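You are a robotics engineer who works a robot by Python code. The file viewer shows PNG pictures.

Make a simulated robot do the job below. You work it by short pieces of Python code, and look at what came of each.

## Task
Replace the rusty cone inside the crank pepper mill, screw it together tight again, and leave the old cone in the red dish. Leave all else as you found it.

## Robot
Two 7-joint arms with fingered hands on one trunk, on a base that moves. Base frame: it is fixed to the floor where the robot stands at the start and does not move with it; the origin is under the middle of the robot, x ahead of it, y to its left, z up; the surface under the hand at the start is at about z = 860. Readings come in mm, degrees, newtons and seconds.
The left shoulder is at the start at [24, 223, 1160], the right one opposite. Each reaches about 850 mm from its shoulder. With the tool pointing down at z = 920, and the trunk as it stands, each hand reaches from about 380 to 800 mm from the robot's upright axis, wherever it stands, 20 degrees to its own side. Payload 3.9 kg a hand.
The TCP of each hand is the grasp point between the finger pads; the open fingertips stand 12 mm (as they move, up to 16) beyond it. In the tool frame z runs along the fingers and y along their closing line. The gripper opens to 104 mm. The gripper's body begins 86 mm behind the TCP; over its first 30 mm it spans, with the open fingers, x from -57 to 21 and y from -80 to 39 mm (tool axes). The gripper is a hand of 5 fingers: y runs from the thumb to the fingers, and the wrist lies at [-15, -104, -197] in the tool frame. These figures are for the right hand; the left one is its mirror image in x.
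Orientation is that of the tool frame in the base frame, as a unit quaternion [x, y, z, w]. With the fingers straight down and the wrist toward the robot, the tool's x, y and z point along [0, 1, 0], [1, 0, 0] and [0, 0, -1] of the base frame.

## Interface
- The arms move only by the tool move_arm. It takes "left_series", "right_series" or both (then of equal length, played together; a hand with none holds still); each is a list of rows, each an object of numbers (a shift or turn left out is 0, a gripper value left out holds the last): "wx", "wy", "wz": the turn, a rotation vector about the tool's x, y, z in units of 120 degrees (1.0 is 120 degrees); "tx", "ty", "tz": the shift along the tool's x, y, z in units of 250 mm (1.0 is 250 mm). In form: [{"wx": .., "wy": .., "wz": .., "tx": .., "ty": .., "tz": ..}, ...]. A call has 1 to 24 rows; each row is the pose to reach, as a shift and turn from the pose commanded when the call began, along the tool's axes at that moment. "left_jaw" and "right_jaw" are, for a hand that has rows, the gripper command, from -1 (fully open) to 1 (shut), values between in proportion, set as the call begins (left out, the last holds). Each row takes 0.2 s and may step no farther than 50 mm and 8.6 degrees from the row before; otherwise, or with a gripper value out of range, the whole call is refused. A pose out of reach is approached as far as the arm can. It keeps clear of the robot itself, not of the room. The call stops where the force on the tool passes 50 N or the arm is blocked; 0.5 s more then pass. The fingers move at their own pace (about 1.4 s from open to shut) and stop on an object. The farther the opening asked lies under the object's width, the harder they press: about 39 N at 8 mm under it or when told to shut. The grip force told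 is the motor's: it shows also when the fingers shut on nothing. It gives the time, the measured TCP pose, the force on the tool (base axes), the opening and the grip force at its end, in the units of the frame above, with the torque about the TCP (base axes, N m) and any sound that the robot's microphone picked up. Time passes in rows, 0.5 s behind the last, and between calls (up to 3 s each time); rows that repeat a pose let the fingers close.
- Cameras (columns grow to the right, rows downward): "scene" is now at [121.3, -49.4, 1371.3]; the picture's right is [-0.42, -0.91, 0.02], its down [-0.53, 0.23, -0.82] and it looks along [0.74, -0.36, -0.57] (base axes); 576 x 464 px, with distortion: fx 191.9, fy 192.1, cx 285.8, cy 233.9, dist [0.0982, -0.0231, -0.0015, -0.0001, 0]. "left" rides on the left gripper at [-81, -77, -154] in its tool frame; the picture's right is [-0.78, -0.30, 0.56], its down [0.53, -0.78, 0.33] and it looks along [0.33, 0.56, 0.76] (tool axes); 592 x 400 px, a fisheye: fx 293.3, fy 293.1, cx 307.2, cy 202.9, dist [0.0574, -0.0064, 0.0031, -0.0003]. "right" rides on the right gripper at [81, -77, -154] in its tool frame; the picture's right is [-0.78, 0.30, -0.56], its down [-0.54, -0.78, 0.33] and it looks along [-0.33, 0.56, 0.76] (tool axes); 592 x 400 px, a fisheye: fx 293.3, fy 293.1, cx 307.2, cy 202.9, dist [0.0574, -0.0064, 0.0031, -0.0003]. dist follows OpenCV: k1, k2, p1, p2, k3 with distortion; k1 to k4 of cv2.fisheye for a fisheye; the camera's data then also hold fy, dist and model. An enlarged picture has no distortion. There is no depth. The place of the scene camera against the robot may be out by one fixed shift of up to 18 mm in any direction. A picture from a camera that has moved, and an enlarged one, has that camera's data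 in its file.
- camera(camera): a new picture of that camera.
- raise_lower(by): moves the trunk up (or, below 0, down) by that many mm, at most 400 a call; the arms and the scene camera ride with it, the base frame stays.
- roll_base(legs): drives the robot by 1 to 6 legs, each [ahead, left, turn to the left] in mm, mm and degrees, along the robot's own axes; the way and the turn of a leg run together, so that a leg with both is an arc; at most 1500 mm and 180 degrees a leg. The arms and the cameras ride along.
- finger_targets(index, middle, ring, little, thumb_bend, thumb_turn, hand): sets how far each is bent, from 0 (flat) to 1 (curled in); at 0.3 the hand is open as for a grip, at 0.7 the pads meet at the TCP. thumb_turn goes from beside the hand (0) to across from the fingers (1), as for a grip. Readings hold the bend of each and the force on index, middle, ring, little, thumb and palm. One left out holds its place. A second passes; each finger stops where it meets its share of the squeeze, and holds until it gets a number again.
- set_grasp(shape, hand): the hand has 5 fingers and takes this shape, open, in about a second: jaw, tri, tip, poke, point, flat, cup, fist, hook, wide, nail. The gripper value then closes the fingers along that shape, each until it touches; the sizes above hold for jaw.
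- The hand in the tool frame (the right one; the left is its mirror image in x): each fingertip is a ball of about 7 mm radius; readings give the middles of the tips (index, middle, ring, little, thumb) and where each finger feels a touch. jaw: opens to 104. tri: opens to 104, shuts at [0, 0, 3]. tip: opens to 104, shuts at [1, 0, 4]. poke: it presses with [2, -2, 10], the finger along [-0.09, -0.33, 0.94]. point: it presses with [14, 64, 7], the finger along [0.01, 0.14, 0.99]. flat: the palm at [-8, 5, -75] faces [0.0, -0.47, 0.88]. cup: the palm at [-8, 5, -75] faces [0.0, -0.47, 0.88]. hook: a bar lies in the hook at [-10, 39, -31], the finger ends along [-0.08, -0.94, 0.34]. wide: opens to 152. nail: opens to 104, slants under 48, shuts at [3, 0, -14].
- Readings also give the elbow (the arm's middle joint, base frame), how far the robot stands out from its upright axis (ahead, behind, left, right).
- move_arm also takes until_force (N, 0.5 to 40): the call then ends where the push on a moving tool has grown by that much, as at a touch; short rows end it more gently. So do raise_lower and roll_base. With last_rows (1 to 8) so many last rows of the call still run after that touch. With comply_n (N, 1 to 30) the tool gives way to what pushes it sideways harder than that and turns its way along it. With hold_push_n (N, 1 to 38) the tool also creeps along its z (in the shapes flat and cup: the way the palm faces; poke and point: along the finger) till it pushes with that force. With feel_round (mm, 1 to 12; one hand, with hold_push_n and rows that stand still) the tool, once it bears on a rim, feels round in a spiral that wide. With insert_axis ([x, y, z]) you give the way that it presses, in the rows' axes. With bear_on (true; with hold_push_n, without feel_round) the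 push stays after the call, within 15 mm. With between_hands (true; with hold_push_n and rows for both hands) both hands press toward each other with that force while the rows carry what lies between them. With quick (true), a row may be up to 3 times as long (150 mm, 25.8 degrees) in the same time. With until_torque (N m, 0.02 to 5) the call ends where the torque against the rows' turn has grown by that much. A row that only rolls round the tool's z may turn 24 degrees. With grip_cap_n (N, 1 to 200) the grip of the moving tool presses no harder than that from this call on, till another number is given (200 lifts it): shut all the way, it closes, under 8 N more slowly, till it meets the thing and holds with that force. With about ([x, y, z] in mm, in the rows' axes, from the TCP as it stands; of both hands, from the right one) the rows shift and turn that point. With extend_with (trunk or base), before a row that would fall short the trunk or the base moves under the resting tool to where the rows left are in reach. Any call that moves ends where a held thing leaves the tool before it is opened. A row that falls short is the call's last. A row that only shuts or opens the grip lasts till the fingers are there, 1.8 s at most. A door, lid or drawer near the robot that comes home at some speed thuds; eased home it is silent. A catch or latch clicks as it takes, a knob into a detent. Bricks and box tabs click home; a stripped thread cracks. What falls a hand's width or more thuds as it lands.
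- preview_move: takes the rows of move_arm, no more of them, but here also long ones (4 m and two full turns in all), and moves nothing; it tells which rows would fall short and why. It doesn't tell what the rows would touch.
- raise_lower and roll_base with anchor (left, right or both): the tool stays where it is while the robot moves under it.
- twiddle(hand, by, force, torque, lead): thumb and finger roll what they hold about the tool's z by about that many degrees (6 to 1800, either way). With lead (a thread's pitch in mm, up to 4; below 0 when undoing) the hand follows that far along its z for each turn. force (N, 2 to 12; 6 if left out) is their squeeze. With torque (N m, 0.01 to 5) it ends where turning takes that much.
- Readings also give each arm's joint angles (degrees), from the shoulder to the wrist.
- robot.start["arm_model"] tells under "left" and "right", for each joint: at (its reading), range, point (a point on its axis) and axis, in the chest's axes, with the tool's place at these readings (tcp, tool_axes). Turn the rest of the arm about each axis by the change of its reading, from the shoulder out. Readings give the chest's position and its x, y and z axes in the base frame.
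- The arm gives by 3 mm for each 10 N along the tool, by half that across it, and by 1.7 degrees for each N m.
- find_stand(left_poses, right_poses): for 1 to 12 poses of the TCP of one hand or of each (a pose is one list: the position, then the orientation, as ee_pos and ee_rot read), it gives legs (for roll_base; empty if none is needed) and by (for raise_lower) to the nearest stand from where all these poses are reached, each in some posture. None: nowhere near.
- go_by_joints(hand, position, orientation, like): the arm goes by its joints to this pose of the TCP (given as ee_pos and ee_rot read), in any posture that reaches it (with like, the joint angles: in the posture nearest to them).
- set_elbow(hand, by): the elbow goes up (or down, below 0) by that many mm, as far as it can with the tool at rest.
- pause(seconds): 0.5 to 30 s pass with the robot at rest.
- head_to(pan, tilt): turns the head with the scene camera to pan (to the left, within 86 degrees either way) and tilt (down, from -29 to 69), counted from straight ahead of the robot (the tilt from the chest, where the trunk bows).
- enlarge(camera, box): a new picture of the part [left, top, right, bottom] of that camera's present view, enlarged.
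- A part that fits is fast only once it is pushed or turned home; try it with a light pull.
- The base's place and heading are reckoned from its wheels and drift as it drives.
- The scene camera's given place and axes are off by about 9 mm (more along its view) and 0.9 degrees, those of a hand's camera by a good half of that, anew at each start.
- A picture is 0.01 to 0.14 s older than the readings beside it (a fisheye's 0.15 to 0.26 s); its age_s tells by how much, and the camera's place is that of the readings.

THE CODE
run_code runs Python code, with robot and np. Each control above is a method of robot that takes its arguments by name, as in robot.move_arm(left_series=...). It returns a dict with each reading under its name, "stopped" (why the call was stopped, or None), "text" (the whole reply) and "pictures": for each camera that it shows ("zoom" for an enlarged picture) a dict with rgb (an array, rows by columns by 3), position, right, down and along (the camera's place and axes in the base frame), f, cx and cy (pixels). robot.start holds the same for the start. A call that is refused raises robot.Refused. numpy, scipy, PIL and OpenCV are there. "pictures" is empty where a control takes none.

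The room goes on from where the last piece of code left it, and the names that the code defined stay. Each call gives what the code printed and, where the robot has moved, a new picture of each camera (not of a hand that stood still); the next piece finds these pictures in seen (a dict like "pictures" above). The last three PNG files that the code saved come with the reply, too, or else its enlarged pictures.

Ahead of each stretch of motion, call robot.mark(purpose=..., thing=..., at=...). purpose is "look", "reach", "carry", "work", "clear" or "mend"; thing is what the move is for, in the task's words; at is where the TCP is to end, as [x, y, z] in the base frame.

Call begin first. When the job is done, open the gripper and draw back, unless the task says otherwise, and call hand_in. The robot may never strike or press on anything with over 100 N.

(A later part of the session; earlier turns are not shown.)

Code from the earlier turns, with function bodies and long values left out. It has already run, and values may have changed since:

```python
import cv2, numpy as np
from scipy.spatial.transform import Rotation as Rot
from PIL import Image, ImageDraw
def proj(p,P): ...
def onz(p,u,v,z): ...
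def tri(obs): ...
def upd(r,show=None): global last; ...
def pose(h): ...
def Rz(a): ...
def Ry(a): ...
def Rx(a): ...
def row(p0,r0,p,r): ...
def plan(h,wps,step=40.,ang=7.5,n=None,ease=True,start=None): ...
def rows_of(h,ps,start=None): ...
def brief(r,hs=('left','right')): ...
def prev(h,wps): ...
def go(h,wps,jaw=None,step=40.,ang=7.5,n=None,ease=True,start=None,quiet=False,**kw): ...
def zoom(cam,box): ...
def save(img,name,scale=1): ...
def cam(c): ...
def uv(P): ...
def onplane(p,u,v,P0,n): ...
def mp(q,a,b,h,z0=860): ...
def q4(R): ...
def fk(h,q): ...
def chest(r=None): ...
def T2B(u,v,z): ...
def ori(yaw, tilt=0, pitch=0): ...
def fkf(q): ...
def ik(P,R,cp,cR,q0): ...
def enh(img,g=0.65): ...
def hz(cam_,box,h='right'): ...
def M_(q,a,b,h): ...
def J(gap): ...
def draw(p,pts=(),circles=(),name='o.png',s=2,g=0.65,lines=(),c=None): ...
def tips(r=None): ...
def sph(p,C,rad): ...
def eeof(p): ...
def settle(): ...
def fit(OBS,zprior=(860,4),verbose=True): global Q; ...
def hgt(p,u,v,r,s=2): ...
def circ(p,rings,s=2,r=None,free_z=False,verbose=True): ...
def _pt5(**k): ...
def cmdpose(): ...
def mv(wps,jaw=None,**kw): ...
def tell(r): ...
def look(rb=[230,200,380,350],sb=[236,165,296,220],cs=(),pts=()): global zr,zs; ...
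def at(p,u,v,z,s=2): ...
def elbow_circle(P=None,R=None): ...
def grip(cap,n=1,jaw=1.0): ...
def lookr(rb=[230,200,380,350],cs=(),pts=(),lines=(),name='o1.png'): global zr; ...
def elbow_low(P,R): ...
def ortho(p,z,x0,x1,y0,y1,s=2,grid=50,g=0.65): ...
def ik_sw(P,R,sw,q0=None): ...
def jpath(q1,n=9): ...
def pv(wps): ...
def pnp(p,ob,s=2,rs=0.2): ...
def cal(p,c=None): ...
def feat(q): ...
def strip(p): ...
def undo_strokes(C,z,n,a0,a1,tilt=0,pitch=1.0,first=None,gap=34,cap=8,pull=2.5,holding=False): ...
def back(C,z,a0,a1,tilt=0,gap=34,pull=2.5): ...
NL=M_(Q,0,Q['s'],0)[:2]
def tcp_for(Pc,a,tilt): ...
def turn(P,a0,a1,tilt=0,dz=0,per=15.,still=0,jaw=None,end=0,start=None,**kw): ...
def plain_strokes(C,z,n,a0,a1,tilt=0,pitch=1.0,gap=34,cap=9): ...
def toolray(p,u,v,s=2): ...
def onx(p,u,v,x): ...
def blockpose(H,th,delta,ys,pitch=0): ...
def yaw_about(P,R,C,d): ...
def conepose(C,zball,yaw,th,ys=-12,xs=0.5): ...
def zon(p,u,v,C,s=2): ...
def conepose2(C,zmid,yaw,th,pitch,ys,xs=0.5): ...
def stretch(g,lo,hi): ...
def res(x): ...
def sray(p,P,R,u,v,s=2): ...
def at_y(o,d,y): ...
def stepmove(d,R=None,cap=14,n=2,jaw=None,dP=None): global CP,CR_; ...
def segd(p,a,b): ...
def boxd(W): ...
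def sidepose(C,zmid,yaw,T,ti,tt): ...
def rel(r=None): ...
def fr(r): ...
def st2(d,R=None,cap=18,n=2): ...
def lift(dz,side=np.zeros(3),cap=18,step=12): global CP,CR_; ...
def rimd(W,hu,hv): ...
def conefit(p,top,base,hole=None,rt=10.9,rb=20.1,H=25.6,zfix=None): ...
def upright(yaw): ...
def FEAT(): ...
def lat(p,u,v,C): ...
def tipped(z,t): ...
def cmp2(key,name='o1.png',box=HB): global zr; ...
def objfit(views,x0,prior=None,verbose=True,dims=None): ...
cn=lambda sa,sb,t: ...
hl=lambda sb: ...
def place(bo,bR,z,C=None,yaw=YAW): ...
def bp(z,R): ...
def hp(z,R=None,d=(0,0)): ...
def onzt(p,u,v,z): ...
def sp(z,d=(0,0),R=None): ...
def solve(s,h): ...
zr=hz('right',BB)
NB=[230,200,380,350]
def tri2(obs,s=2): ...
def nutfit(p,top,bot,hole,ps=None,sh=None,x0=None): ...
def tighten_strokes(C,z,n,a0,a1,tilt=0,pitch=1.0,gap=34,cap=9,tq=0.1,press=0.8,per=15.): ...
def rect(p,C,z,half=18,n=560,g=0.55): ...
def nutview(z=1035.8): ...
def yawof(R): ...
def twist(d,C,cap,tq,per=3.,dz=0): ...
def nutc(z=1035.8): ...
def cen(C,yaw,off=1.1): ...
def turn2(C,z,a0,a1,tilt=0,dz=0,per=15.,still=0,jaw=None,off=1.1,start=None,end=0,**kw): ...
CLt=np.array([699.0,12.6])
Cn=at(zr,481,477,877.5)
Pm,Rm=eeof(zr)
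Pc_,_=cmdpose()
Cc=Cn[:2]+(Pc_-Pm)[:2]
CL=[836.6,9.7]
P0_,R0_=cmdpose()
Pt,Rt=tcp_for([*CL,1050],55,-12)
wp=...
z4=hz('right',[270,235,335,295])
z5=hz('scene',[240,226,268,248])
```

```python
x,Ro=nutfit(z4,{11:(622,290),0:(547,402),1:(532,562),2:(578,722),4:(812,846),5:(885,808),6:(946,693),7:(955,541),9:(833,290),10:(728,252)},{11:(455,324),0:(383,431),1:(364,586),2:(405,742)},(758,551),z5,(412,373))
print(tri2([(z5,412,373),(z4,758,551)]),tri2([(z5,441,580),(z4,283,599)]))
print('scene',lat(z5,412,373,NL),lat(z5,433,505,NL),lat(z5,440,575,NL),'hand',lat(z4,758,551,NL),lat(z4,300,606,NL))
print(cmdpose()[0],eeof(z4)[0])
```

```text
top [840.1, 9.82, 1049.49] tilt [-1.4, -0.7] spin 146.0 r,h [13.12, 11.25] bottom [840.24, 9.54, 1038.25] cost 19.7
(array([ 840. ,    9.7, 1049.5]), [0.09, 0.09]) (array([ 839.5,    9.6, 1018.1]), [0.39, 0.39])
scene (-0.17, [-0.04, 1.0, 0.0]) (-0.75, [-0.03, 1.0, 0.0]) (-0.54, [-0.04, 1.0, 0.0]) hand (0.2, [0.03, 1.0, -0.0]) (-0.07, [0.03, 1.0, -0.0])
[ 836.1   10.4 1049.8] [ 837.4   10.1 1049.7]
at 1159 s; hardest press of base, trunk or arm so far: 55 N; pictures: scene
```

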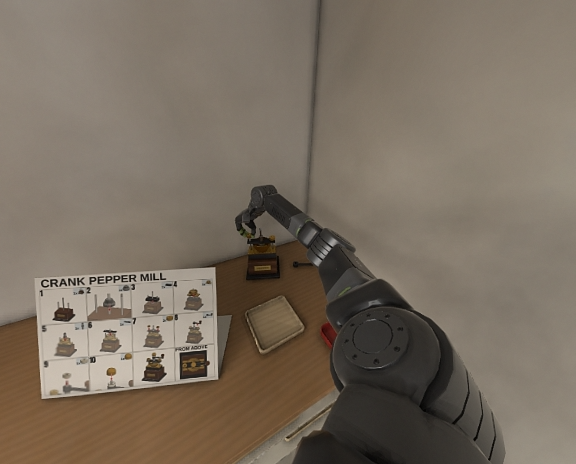

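```python
P0_,R0_=cmdpose();T1=P0_+[-0.6,-0.15,0]
robot.mark(purpose='carry',thing='left thumb nut',at=[float(T1[0]),float(T1[1]),1038])
r=mv([(T1+[0,0,-1.5],R0_),(np.r_[T1[:2],1036.0],R0_)],step=1.5,grip_cap_n=8,until_force=2.5)
print(cmdpose()[0])
z5=hz('scene',[240,226,268,248]);draw(z5,name='o2.png',g=0.6)
nutc(1040).resize((900,900),Image.LANCZOS).save('o1.png')
```

```text
t 1160.4 stopped: stopped in row 7 (right hand): the force on the tool changed by as much as was asked; the commanded pose now lies on the row's line, as far along as the tool got
right pos [836.8, 9.4, 1045.2] y [0.576, 0.818, -0.004] z [0.166, -0.121, -0.979] F [0.6, -0.1, -0.6] T [-0.01, -0.02, 0.01] gap 18.2 grip 8.0 ff [3.2, 5.2, 0.1, 0.0, 7.8, 0.0]
   joints [51.2, 59.5, -23.6, 56.8, 61.8, -66.0, -28.2] elbow [490.0, -200.1, 1182.1]
   settled [ 837.4   11.4 1046.8] elbow uv [ 410. -335. 1182.] tips [8.2, 16.2, 3.3] [0.6, -16.9, 2.8]
    ["right joints allow a turn about the tool's z of: [120.0, -30.0]", 'hardest press of base, trunk or arm so far: 55 N', 'stops so far: 1', "stopped in row 7 (right hand): the force on the tool changed by as much as was asked; the commanded pose now lies on the row's line, as far along as the tool got"]
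[ 835.6   10.  1045.5]
tips [8.2, 16.2, 3.3] [0.6, -16.9, 2.8] P [ 837.4   11.4 1046.8]
at 1160 s; hardest press of base, trunk or arm so far: 55 N; pictures: scene, right, o2.png, o1.png
```

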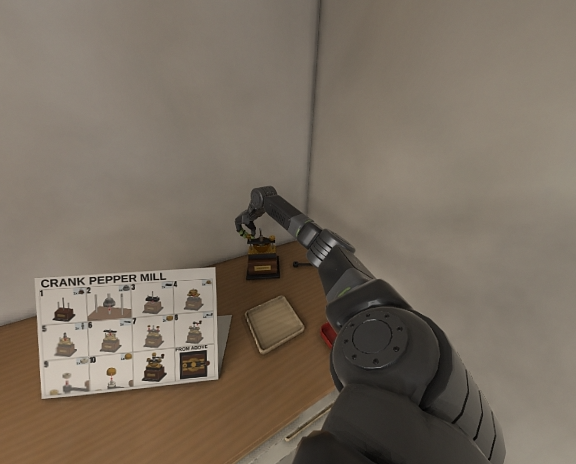

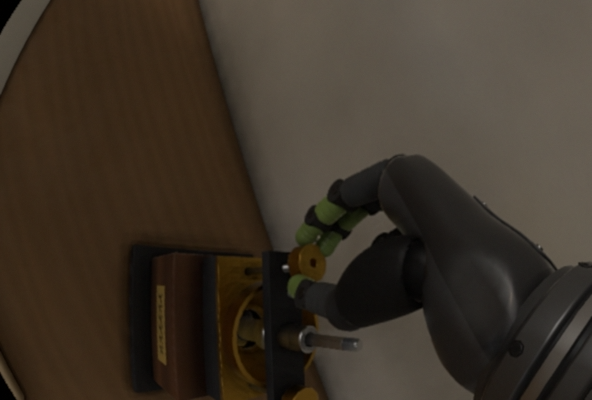

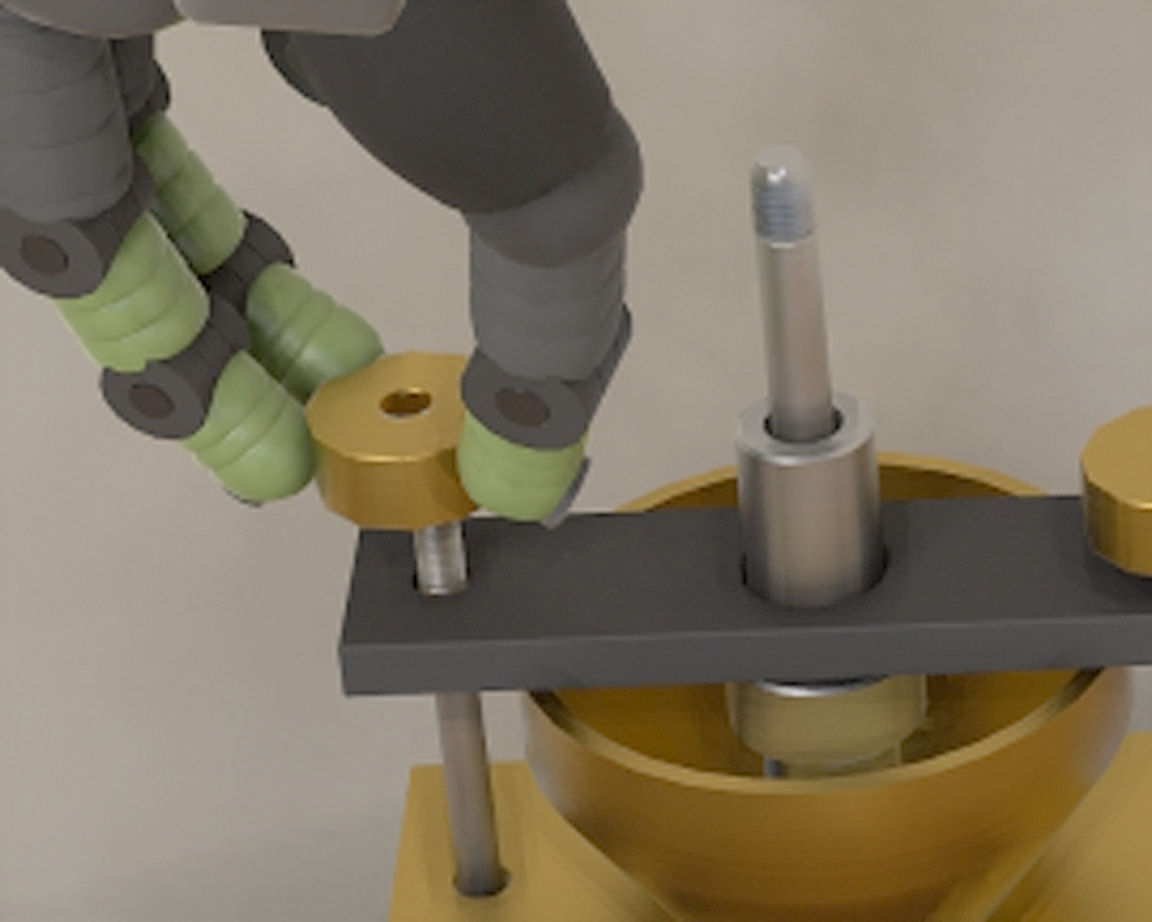

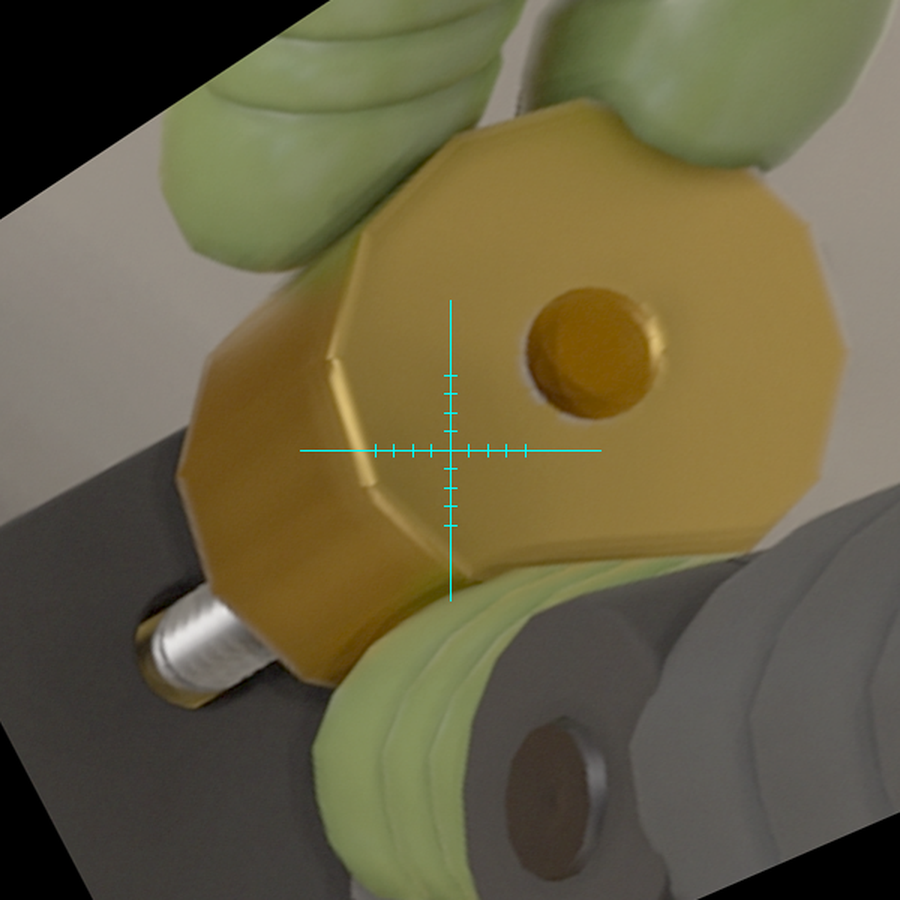

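```python
z4=hz('right',[270,235,335,295]);draw(z4,name='o1.png',g=0.55)
print('scene',lat(z5,406,401,NL),lat(z5,440,575,NL))
```

```text
scene (1.13, [-0.04, 1.0, 0.0]) (-0.42, [-0.04, 1.0, 0.0])
at 1160 s; hardest press of base, trunk or arm so far: 55 N; pictures: o1.png
```

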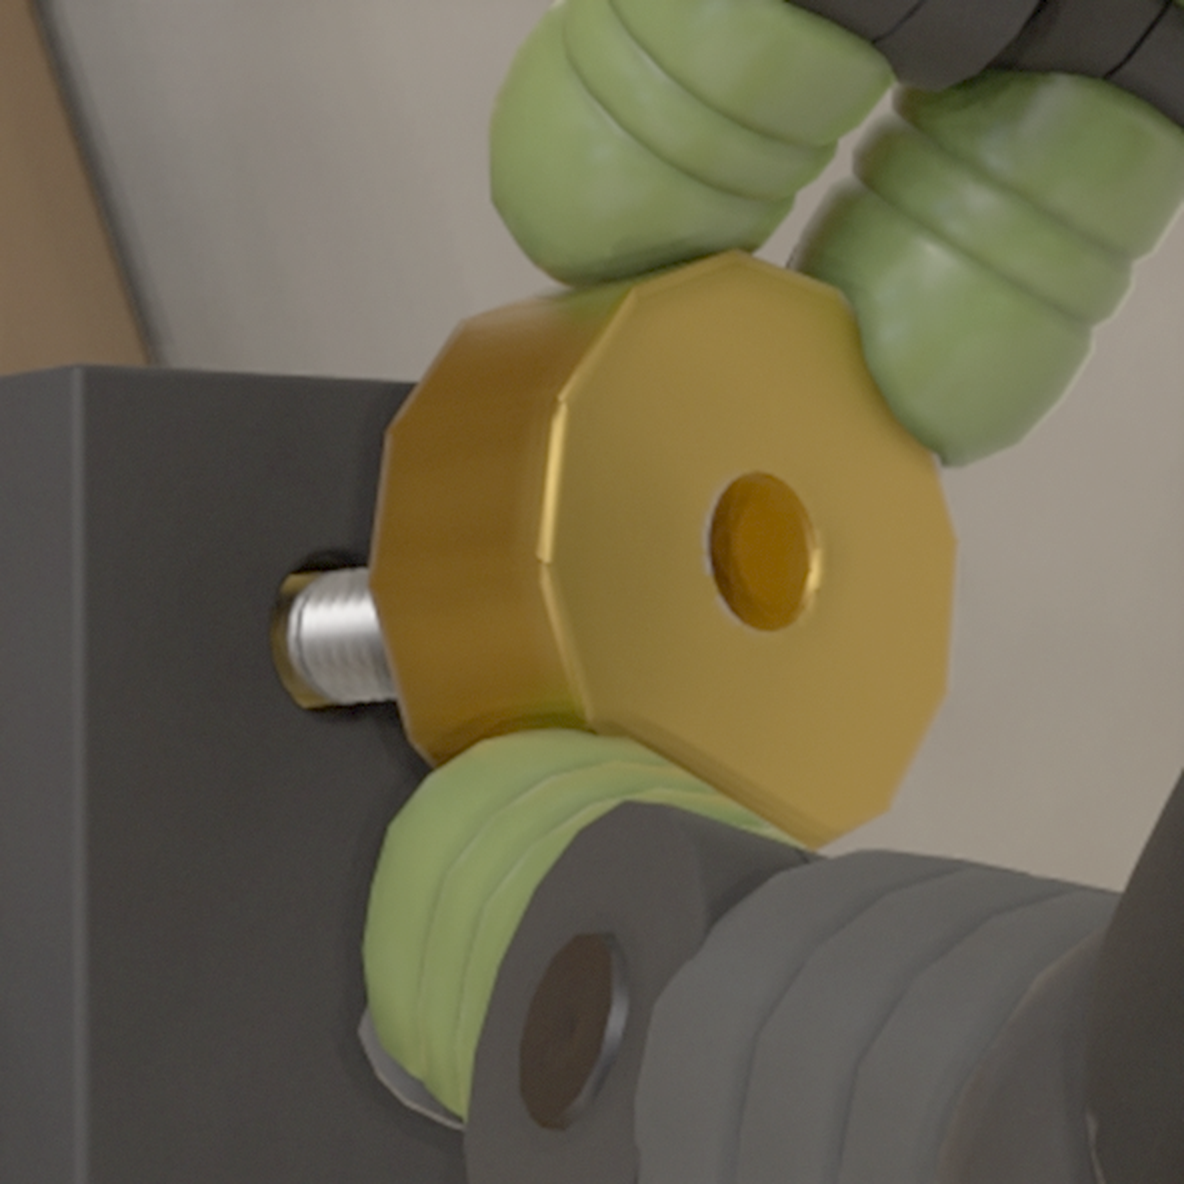

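```python
x,Ro=nutfit(z4,{11:(634,288),0:(561,400),1:(543,560),2:(588,722),4:(818,846),5:(889,808),6:(947,693),7:(957,541),9:(838,288),10:(737,250)},{11:(462,322),0:(388,431),1:(370,584),2:(410,740)},(765,551),z5,(406,401))
print(tri2([(z5,406,401),(z4,765,551)]),tri2([(z5,441,581),(z4,333,630)]))
```

```text
top [844.3, 10.92, 1042.95] tilt [991.7, -424.6] spin -574.1 r,h [13.49, 11.61] bottom [844.2, 10.7, 1031.34] cost 20.8
(array([ 844.3,   11. , 1042.8]), [0.12, 0.12]) (array([ 840.7,    9.4, 1017.2]), [0.03, 0.03])
at 1160 s; hardest press of base, trunk or arm so far: 55 N; pictures: none, as the robot has not moved
```

```python
P0_,R0_=cmdpose();T1=P0_+[-1.2,-1.5,0]
r=mv([(P0_+[-0.6,-0.75,1.2],R0_),(T1+[0,0,1.0],R0_),(T1+[0,0,-0.5],R0_),(np.r_[T1[:2],1036.0],R0_)],step=1.3,grip_cap_n=8,until_force=2.5)
print(cmdpose()[0])
z5=hz('scene',[240,226,268,248]);draw(z5,name='o2.png',g=0.6)
z4=hz('right',[270,235,335,295]);draw(z4,name='o1.png',g=0.55)
```

```text
t 1163.4 stopped: stopped in row 11 (right hand): the force on the tool changed by as much as was asked; the commanded pose now lies on the row's line, as far along as the tool got
right pos [834.4, 8.7, 1038.4] y [0.576, 0.818, -0.006] z [0.165, -0.123, -0.978] F [-1.8, -0.3, 0.9] T [0.02, 0.01, 0.01] gap 18.1 grip 8.0 ff [3.3, 4.3, 0.0, 0.0, 8.5, 0.0]
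   joints [49.9, 59.6, -23.3, 56.9, 62.1, -65.1, -28.3] elbow [489.7, -203.2, 1176.0]
   settled [ 834.9    9.6 1038.7] elbow uv [ 409. -337. 1176.] tips [8.2, 16.2, 3.3] [0.6, -16.9, 2.8]
    ["right joints allow a turn about the tool's z of: [120.0, -30.0]", 'hardest press of base, trunk or arm so far: 55 N', 'stops so far: 1', "stopped in row 11 (right hand): the force on the tool changed by as much as was asked; the commanded pose now lies on the row's line, as far along as the tool got"]
[ 834.3    8.6 1037.3]
at 1163 s; hardest press of base, trunk or arm so far: 55 N; pictures: scene, right, o2.png, o1.png
```

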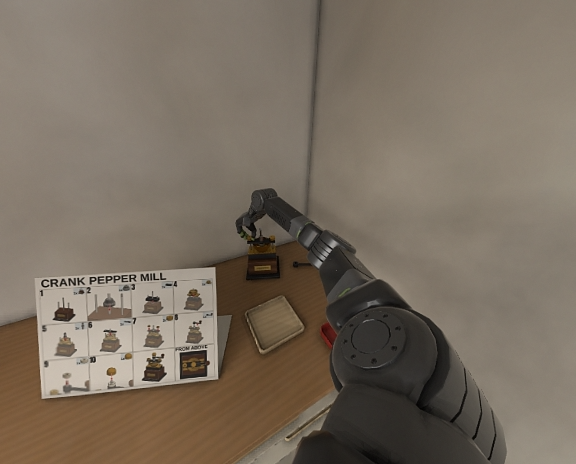

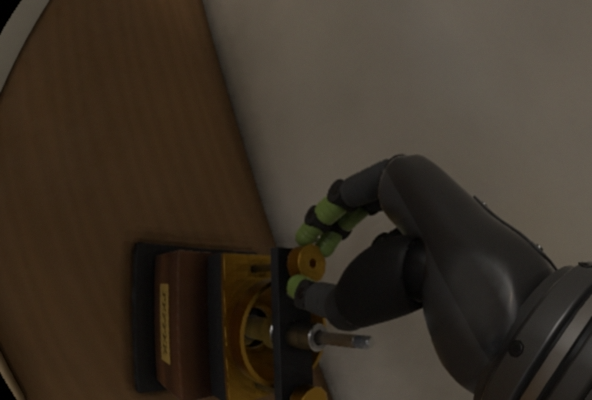

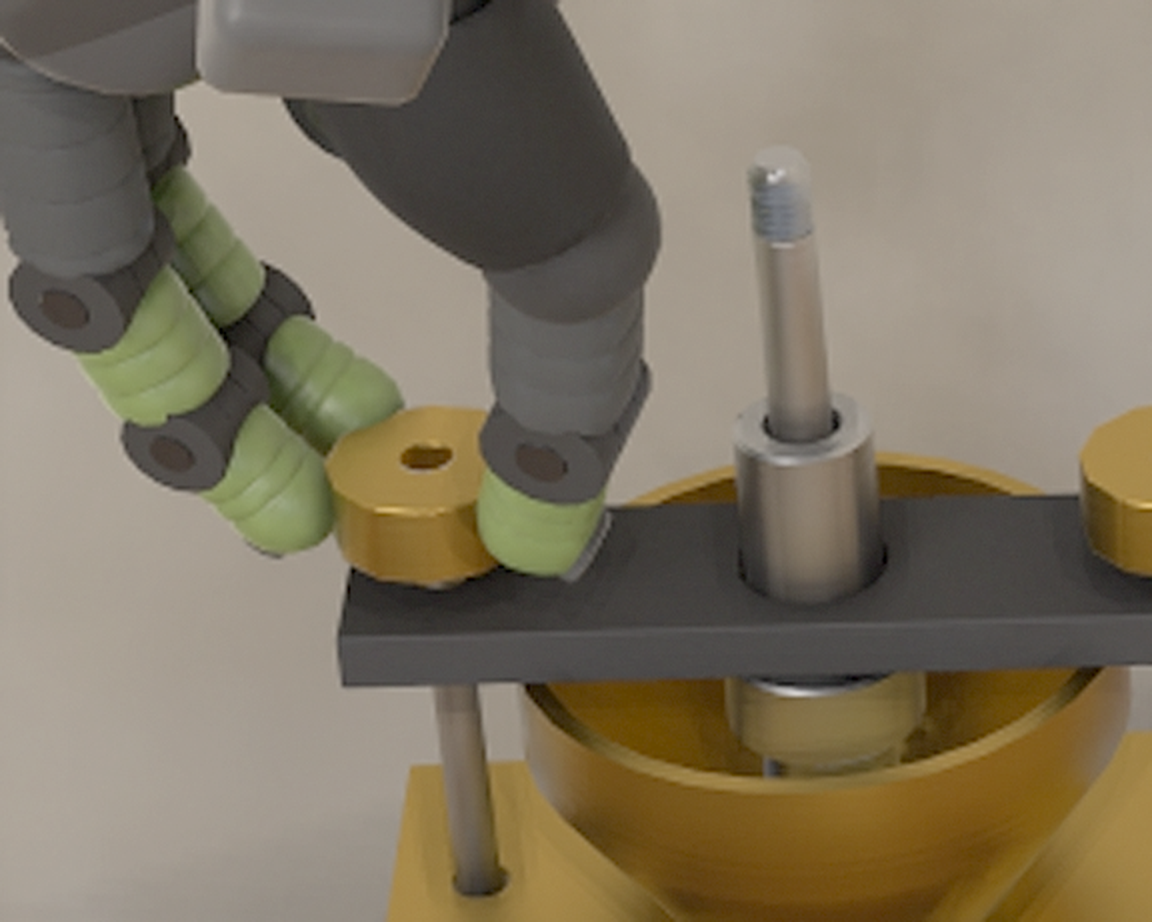

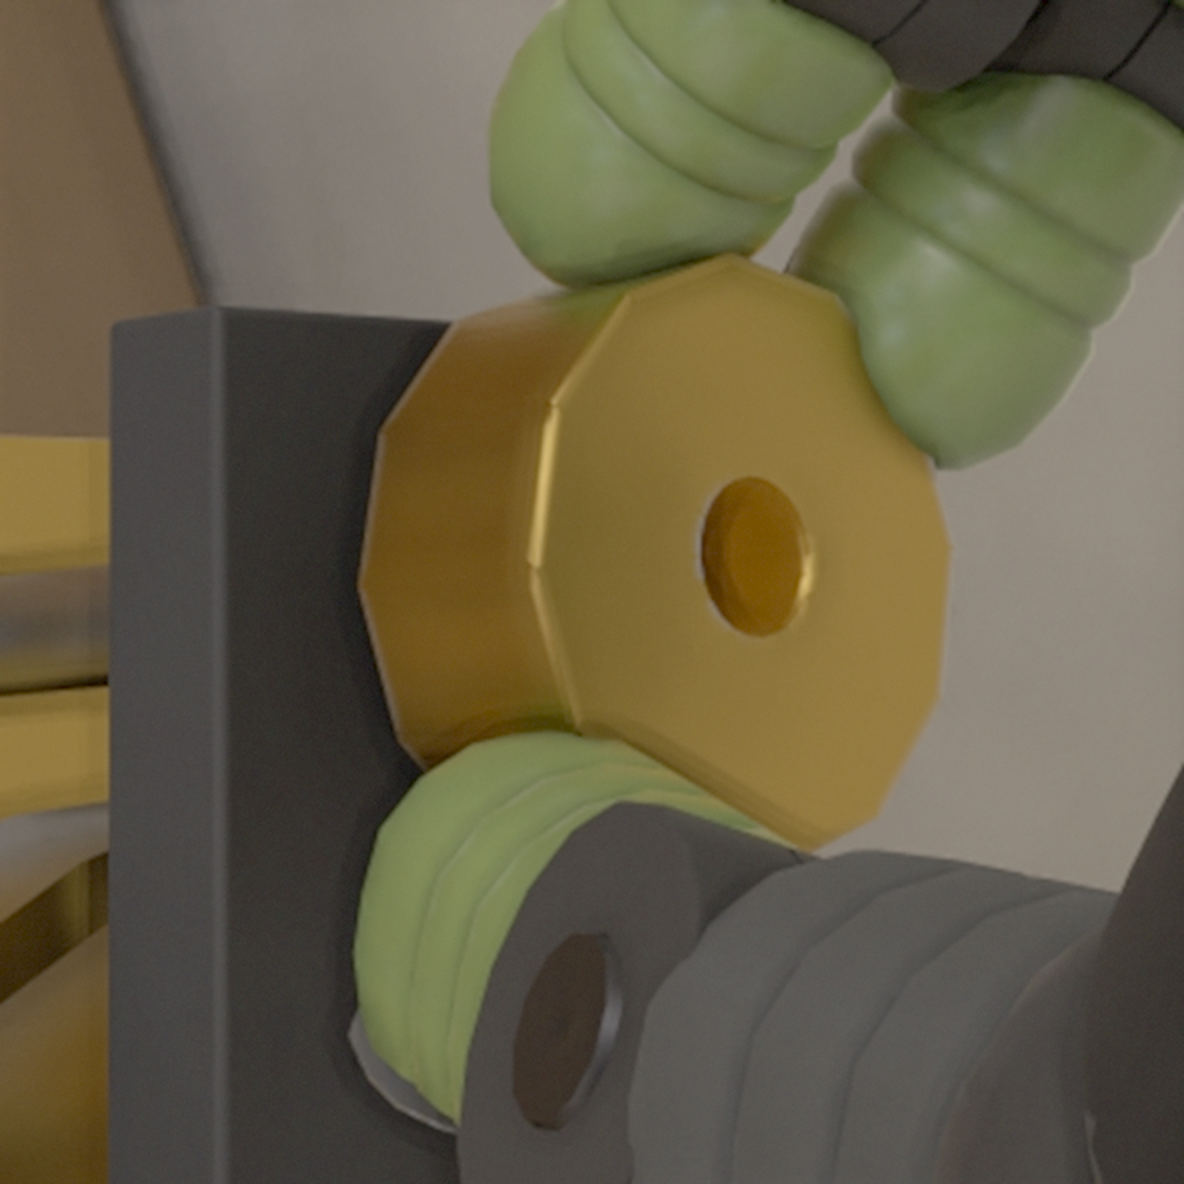

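```python
robot.mark(purpose='work',thing='left thumb nut',at=[836,9.5,1034])
def CLy(a):
    w=(55-a)/85.;return np.array([834.6,8.4])*(1-w)+np.array([836.2,9.4])*w
def turn3(Cf,z,a0,a1,tilt=0,dz=0,per=8.3,still=0,jaw=None,start=None,end=0,**kw):
    st=start or cmdpose();n=int(np.ceil(abs(a1-a0)/per))
    ps=[tcp_for([*Cf(a0),z],a0,tilt)]*still+[tcp_for([*Cf(a0+(a1-a0)*i/n),z+dz*i/n],a0+(a1-a0)*i/n,tilt) for i in range(1,n+1)];ps+=[ps[-1]]*end
    a=dict(right_series=rows_of('right',ps,st))
    if jaw is not None: a['right_jaw']=jaw
    r=upd(robot.move_arm(**a,**kw));R=Rot.from_quat(r['right_ee_rot'])
    print('t',r['time'],'yaw',round(yawof(R),1),'pos',r['right_ee_pos'],'F',r['right_ft_force'],'T',r['right_wrist_torque'],'gap',r['right_finger_gap'],'ff',r['right_finger forces'][:5],'|',(r['stopped'] or '')[:60],[l for l in r['text'].split('\n') if 'sound' in l or 'heard' in l or 'leant' in l or 'short' in l])
    return r,ps[-1]
r,st=turn3(CLy,1037.2,55,-30,-12,dz=-1.0,grip_cap_n=8,until_torque=0.12)
z5=hz('scene',[240,226,268,248]);draw(z5,name='o2.png',g=0.6)
nutc(1039.8).resize((900,900),Image.LANCZOS).save('o1.png')
```

```text
t 1165.9 yaw -30.0 pos [837.1, 11.6, 1038.3] F [0.2, 1.1, 1.4] T [-0.06, 0.01, 0.04] gap 19.1 ff [3.6, 4.2, 0.0, 0.1, 7.6] |  []
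tips [8.9, 15.7, 3.0] [0.6, -16.9, 2.8] P [ 838.1   11.  1038.7]
at 1166 s; hardest press of base, trunk or arm so far: 55 N; pictures: scene, right, o2.png, o1.png
```

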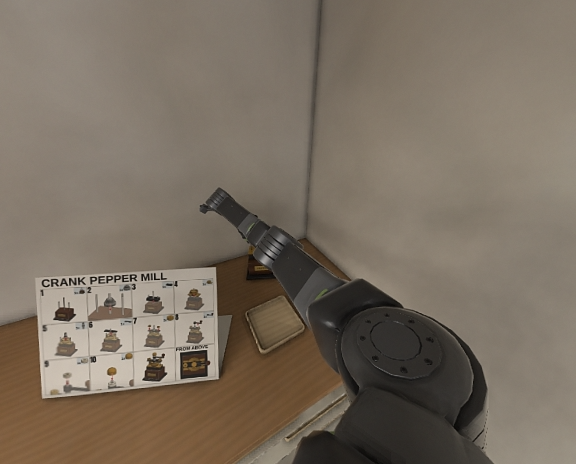

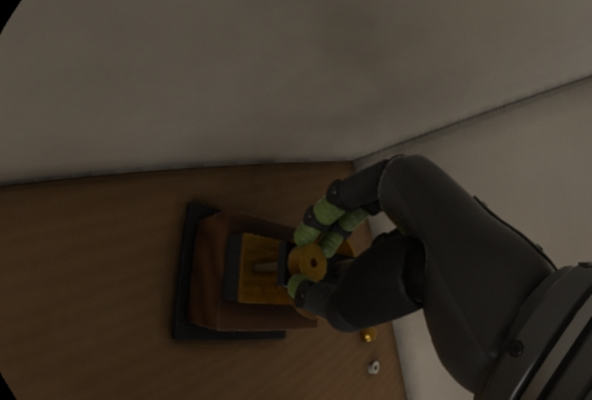

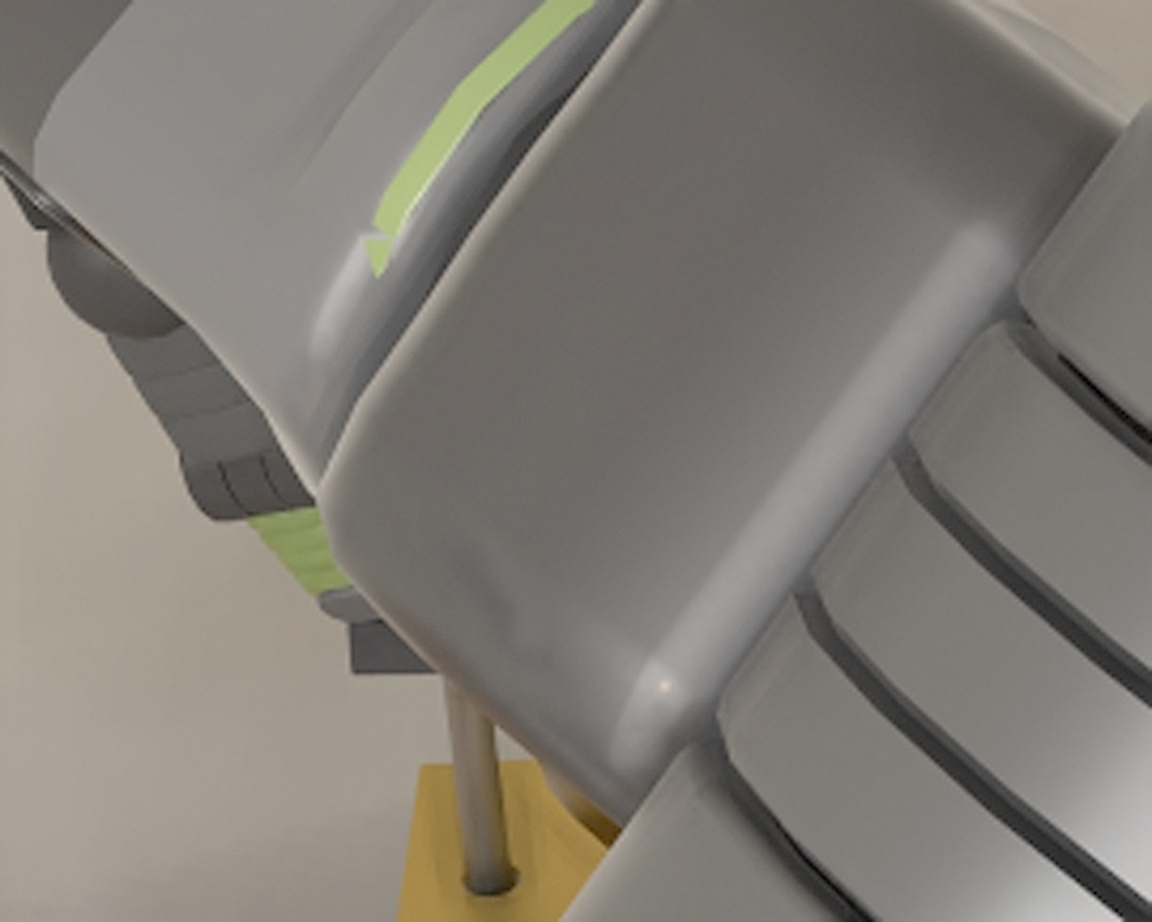

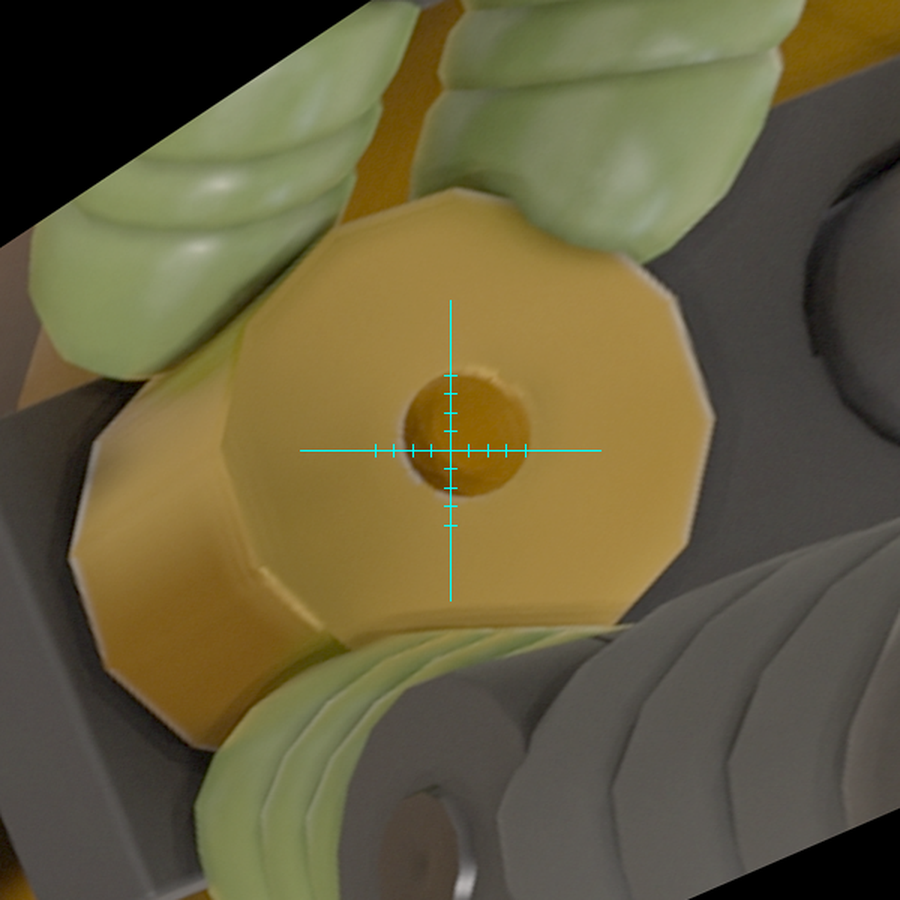

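```python
def tighten3(Cf,z,n,a0,a1,tilt=0,pitch=1.0,gap=32,cap=9,tq=0.09,press=0.6,per=8.3):
    st=cmdpose()
    for i in range(n):
        dz=pitch*(a1-a0)/360
        r,st=turn3(Cf,z,a0,a1,tilt,dz=dz-press,per=per,still=1,jaw=1.0,grip_cap_n=cap,start=st,until_torque=tq);z+=dz
        if r['stopped'] or np.linalg.norm(r['right_ft_force'])>9 or abs(r['right_wrist_torque'][2])>tq+0.02: print('CHECK',r['stopped']);return z,'check'
        r,st=turn3(Cf,z-press,a1,a0,tilt,dz=press,still=1,jaw=J(gap),start=st)
        if r['stopped']: return z,'stop'
    return z,'on'
def CLy(a):
    w=(55-a)/85.;return np.array([834.9,8.7])*(1-w)+np.array([836.2,9.7])*w
zL_=1037.2
r,st=turn3(CLy,1036.2,-30,55,-12,dz=zL_-1036.2,still=1,jaw=J(32))
zL_,s_=tighten3(CLy,zL_,5,55,-30,-12);print(zL_,s_)
z5=hz('scene',[240,226,268,248]);draw(z5,name='o2.png',g=0.6)
nutc(1038.6).resize((900,900),Image.LANCZOS).save('o1.png')
```

```text
t 1170.4 yaw 54.8 pos [834.2, 9.1, 1036.0] F [0.4, 0.3, -0.2] T [-0.01, -0.02, -0.02] gap 31.2 ff [0.1, 0.0, 0.0, 0.0, 0.1] |  []
t 1173.9 yaw -30.2 pos [837.6, 10.3, 1037.3] F [2.5, 2.6, 0.8] T [0.06, -0.03, 0.03] gap 19.2 ff [5.3, 4.0, 0.1, 0.1, 7.8] |  []
t 1177.5 yaw 55.1 pos [836.2, 9.6, 1036.7] F [-0.1, 0.7, -1.0] T [-0.02, -0.03, 0.0] gap 31.8 ff [0.0, 0.0, 0.0, 0.1, 0.0] |  []
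t 1181.0 yaw -30.3 pos [836.4, 10.3, 1036.1] F [4.1, 2.2, -0.2] T [0.04, -0.08, 0.01] gap 19.2 ff [6.7, 4.8, 0.0, 0.0, 7.0] |  []
t 1185.5 yaw 55.0 pos [834.9, 9.6, 1036.1] F [0.7, 0.0, 0.1] T [0.0, 0.0, 0.01] gap 32.5 ff [0.1, 0.1, 0.0, 0.0, 0.0] |  []
t 1189.0 yaw -30.3 pos [838.3, 10.4, 1036.0] F [3.1, 4.7, -0.9] T [0.01, -0.05, 0.05] gap 17.7 ff [6.0, 5.1, 0.1, 0.0, 8.7] |  []
t 1193.7 yaw 55.0 pos [834.3, 9.6, 1037.2] F [-0.4, -0.2, 0.5] T [-0.02, 0.04, -0.01] gap 30.3 ff [0.0, 0.0, 0.0, 0.0, 0.1] |  []
t 1197.2 yaw -30.1 pos [839.6, 11.7, 1036.7] F [0.9, 4.8, 1.1] T [-0.01, 0.0, 0.02] gap 16.9 ff [5.0, 4.4, 0.0, 0.0, 9.3] |  []
t 1201.8 yaw 55.1 pos [834.4, 8.6, 1036.1] F [0.5, 0.1, 0.9] T [-0.04, 0.03, 0.01] gap 30.0 ff [0.0, 0.1, 0.1, 0.0, 0.1] |  []
t 1205.5 yaw -29.9 pos [836.6, 11.0, 1034.5] F [3.8, 1.1, 1.8] T [0.04, -0.06, 0.0] gap 17.7 ff [6.8, 5.6, 0.0, 0.0, 8.4] |  []
t 1209.1 yaw 54.8 pos [833.6, 9.6, 1036.7] F [-0.2, 0.1, -0.3] T [0.01, 0.01, 0.01] gap 31.7 ff [0.1, 0.0, 0.0, 0.0, 0.0] |  []
1036.0194444444446 on
tips [8.5, 23.1, 4.0] [0.4, -23.6, 3.0] P [ 834.6    9.6 1035.6]
at 1209 s; hardest press of base, trunk or arm so far: 55 N; pictures: scene, right, o2.png, o1.png
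```

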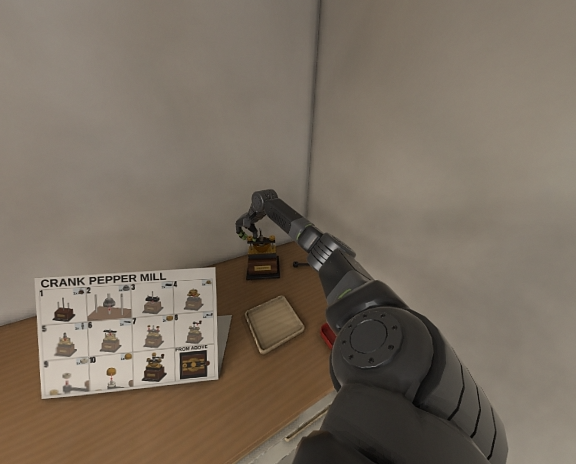

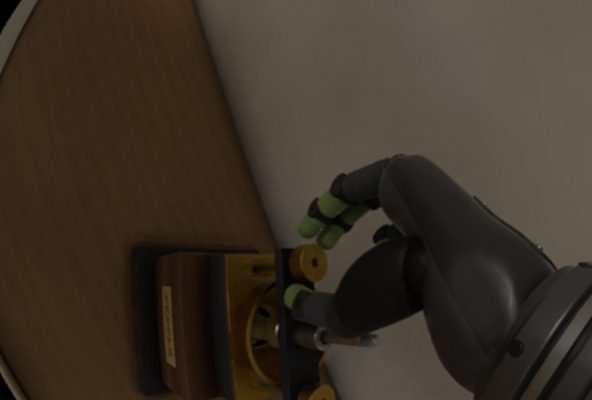

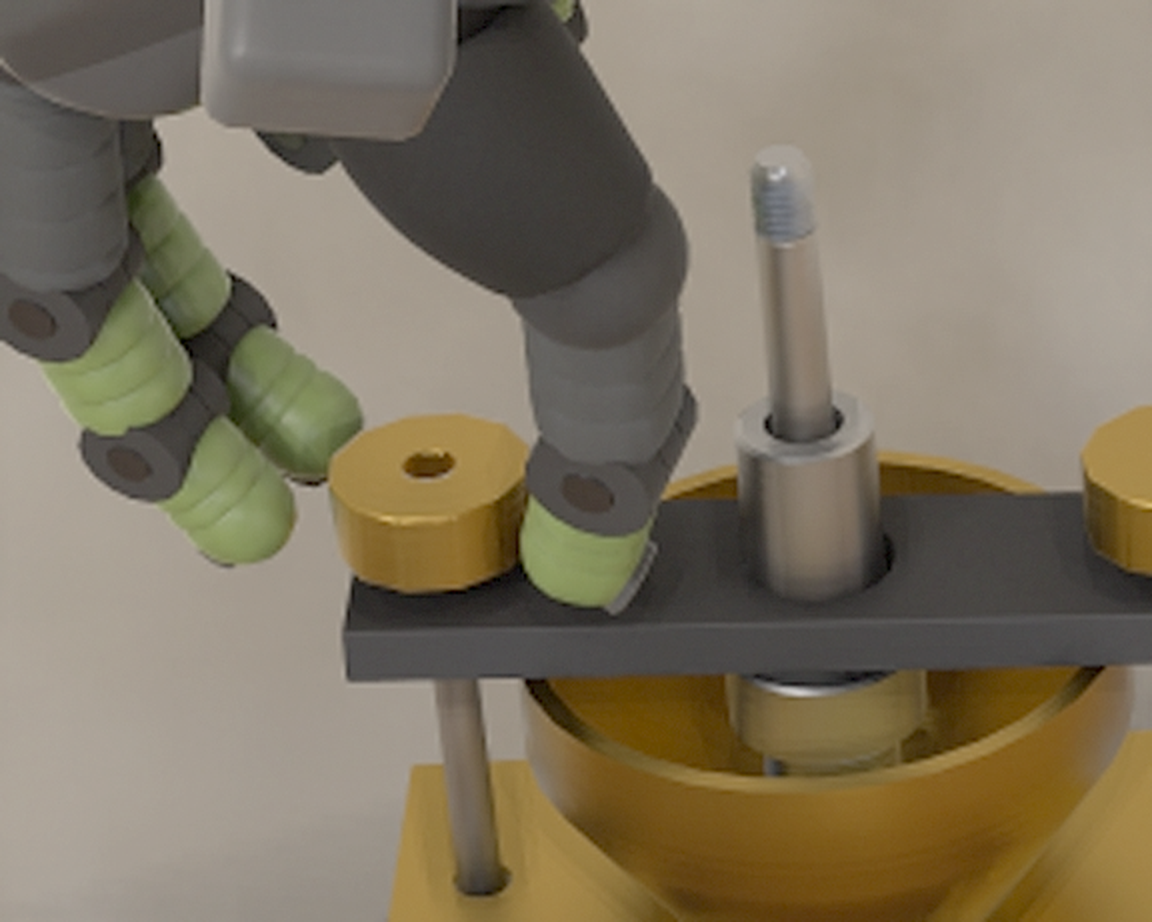

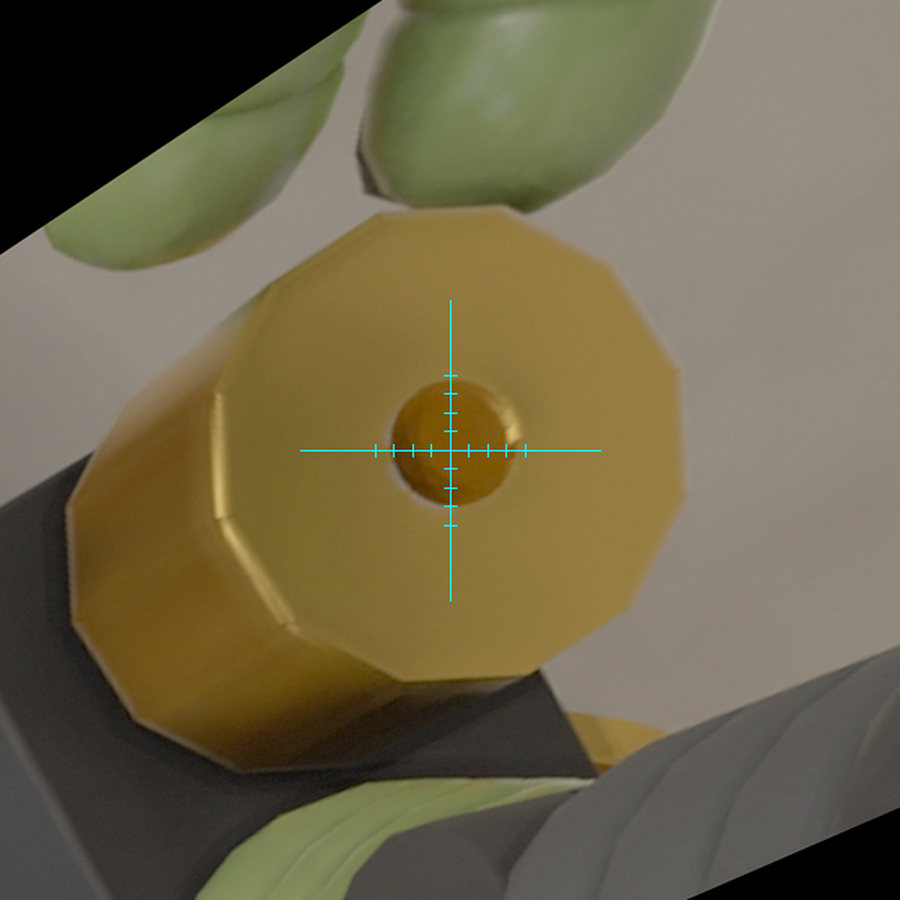

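```python
def CLy(a):
    w=(55-a)/85.;return np.array([835.1,9.0])*(1-w)+np.array([837.0,10.5])*w
zL_,s_=tighten3(CLy,zL_+0.2,12,55,-30,-12,press=0.3,gap=31);print(zL_,s_)
z5=hz('scene',[244,226,282,250]);draw(z5,name='o2.png',g=0.6)
nutc(1036).resize((900,900),Image.LANCZOS).save('o1.png')
```

```text
t 1212.4 yaw -29.9 pos [839.5, 11.3, 1035.9] F [3.2, 1.0, 2.5] T [-0.02, -0.04, 0.06] gap 17.3 ff [4.8, 5.7, 0.0, 0.0, 8.1] |  []
t 1216.3 yaw 55.0 pos [834.6, 11.1, 1036.7] F [0.2, 0.0, -0.1] T [0.01, -0.01, 0.0] gap 30.5 ff [0.0, 0.0, 0.0, 0.0, 0.2] |  []
t 1219.6 yaw -30.3 pos [839.3, 10.6, 1035.7] F [3.7, 2.3, 0.7] T [0.0, 0.0, 0.0] gap 18.0 ff [4.7, 6.1, 0.0, 0.0, 8.0] |  []
t 1224.1 yaw 55.2 pos [835.4, 9.2, 1034.5] F [-0.7, 0.7, 0.7] T [0.01, 0.0, -0.02] gap 30.8 ff [0.0, 0.0, 0.0, 0.2, 0.0] |  []
t 1227.4 yaw -30.3 pos [838.3, 11.8, 1035.8] F [2.8, 3.1, 1.3] T [-0.04, -0.01, 0.02] gap 18.6 ff [4.7, 5.3, 0.0, 0.1, 8.1] |  []
t 1231.5 yaw 54.9 pos [833.9, 10.8, 1036.0] F [-0.8, 0.4, 0.4] T [0.01, -0.02, 0.02] gap 31.2 ff [0.0, 0.1, 0.0, 0.0, 0.0] |  []
t 1234.8 yaw -30.1 pos [839.6, 11.3, 1034.9] F [1.8, 3.4, -1.2] T [0.02, 0.01, 0.02] gap 18.7 ff [4.8, 4.3, 0.1, 0.1, 7.5] |  []
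t 1239.0 yaw 55.1 pos [834.0, 9.9, 1035.2] F [-0.1, 0.7, -0.3] T [0.02, -0.01, 0.0] gap 30.6 ff [0.0, 0.0, 0.1, 0.0, 0.0] |  []
t 1242.2 yaw -30.4 pos [838.7, 11.4, 1035.2] F [3.1, 1.3, 0.8] T [-0.02, -0.04, 0.05] gap 16.6 ff [4.6, 5.7, 0.0, 0.0, 7.7] |  []
t 1246.0 yaw 55.3 pos [835.5, 10.1, 1036.0] F [-0.2, 0.0, -0.2] T [0.0, 0.01, 0.02] gap 30.7 ff [0.0, 0.0, 0.0, 0.0, 0.0] |  []
t 1249.5 yaw -30.0 pos [838.0, 10.7, 1035.4] F [1.9, 2.9, 0.2] T [0.04, -0.03, 0.04] gap 19.4 ff [5.2, 4.0, 0.0, 0.1, 7.8] |  []
t 1253.2 yaw 55.0 pos [834.9, 9.0, 1034.6] F [-1.2, 0.2, 0.9] T [0.02, 0.01, 0.0] gap 30.6 ff [0.1, 0.0, 0.0, 0.1, 0.0] |  []
t 1256.8 yaw -30.0 pos [838.9, 11.5, 1033.7] F [0.7, 0.8, -0.5] T [0.03, 0.02, 0.01] gap 18.7 ff [5.0, 4.7, 0.0, 0.0, 7.7] |  []
t 1260.4 yaw 55.0 pos [834.8, 9.8, 1036.3] F [-0.1, 0.7, 0.4] T [0.02, 0.02, 0.02] gap 30.8 ff [0.1, 0.0, 0.1, 0.0, 0.0] |  []
t 1263.8 yaw -30.2 pos [838.3, 11.8, 1033.9] F [3.0, 1.9, 1.6] T [-0.06, -0.02, 0.06] gap 17.9 ff [4.4, 6.2, 0.0, 0.0, 8.2] |  []
t 1267.4 yaw 55.0 pos [835.0, 9.7, 1033.4] F [0.2, 0.2, 1.0] T [0.01, -0.03, -0.01] gap 32.4 ff [0.0, 0.0, 0.0, 0.0, 0.0] |  []
t 1270.8 yaw -30.0 pos [839.1, 9.9, 1034.5] F [2.4, 1.6, -0.8] T [0.06, -0.03, 0.01] gap 20.6 ff [4.5, 4.1, 0.1, 0.0, 6.9] |  []
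t 1274.8 yaw 54.9 pos [834.5, 8.8, 1034.9] F [0.4, -0.4, -0.9] T [-0.01, -0.03, 0.01] gap 31.4 ff [0.0, 0.1, 0.0, 0.0, 0.0] |  []
t 1278.2 yaw -29.9 pos [837.6, 11.8, 1033.7] F [1.1, 0.9, -0.3] T [0.01, 0.01, 0.04] gap 19.9 ff [4.2, 3.6, 0.1, 0.1, 5.5] |  []
t 1281.9 yaw 55.0 pos [834.0, 9.5, 1033.5] F [-0.3, 0.0, -0.6] T [0.01, 0.01, -0.01] gap 31.3 ff [0.0, 0.0, 0.0, 0.0, 0.1] |  []
t 1285.1 yaw -30.0 pos [837.4, 10.8, 1033.5] F [0.7, 1.5, 0.0] T [0.01, 0.0, 0.05] gap 20.6 ff [4.3, 4.3, 0.0, 0.0, 6.5] |  []
t 1288.5 yaw 55.0 pos [833.7, 9.4, 1032.8] F [-0.3, 0.0, -0.8] T [0.01, -0.02, -0.01] gap 29.6 ff [0.0, 0.0, 0.0, 0.1, 0.1] |  []
t 1292.1 yaw -30.0 pos [838.3, 12.0, 1032.4] F [0.8, 2.8, 0.0] T [-0.01, 0.02, -0.01] gap 17.9 ff [4.3, 4.9, 0.0, 0.0, 8.9] |  []
t 1295.7 yaw 55.2 pos [835.6, 9.7, 1032.4] F [-0.5, -0.7, -0.2] T [-0.02, 0.02, -0.01] gap 31.2 ff [0.1, 0.0, 0.0, 0.0, 0.0] |  []
1033.3861111111116 on
tips [9.2, 22.6, 2.5] [0.2, -23.5, 2.9] P [ 834.3   10.8 1033.1]
at 1296 s; hardest press of base, trunk or arm so far: 55 N; pictures: scene, o2.png, o1.png
```

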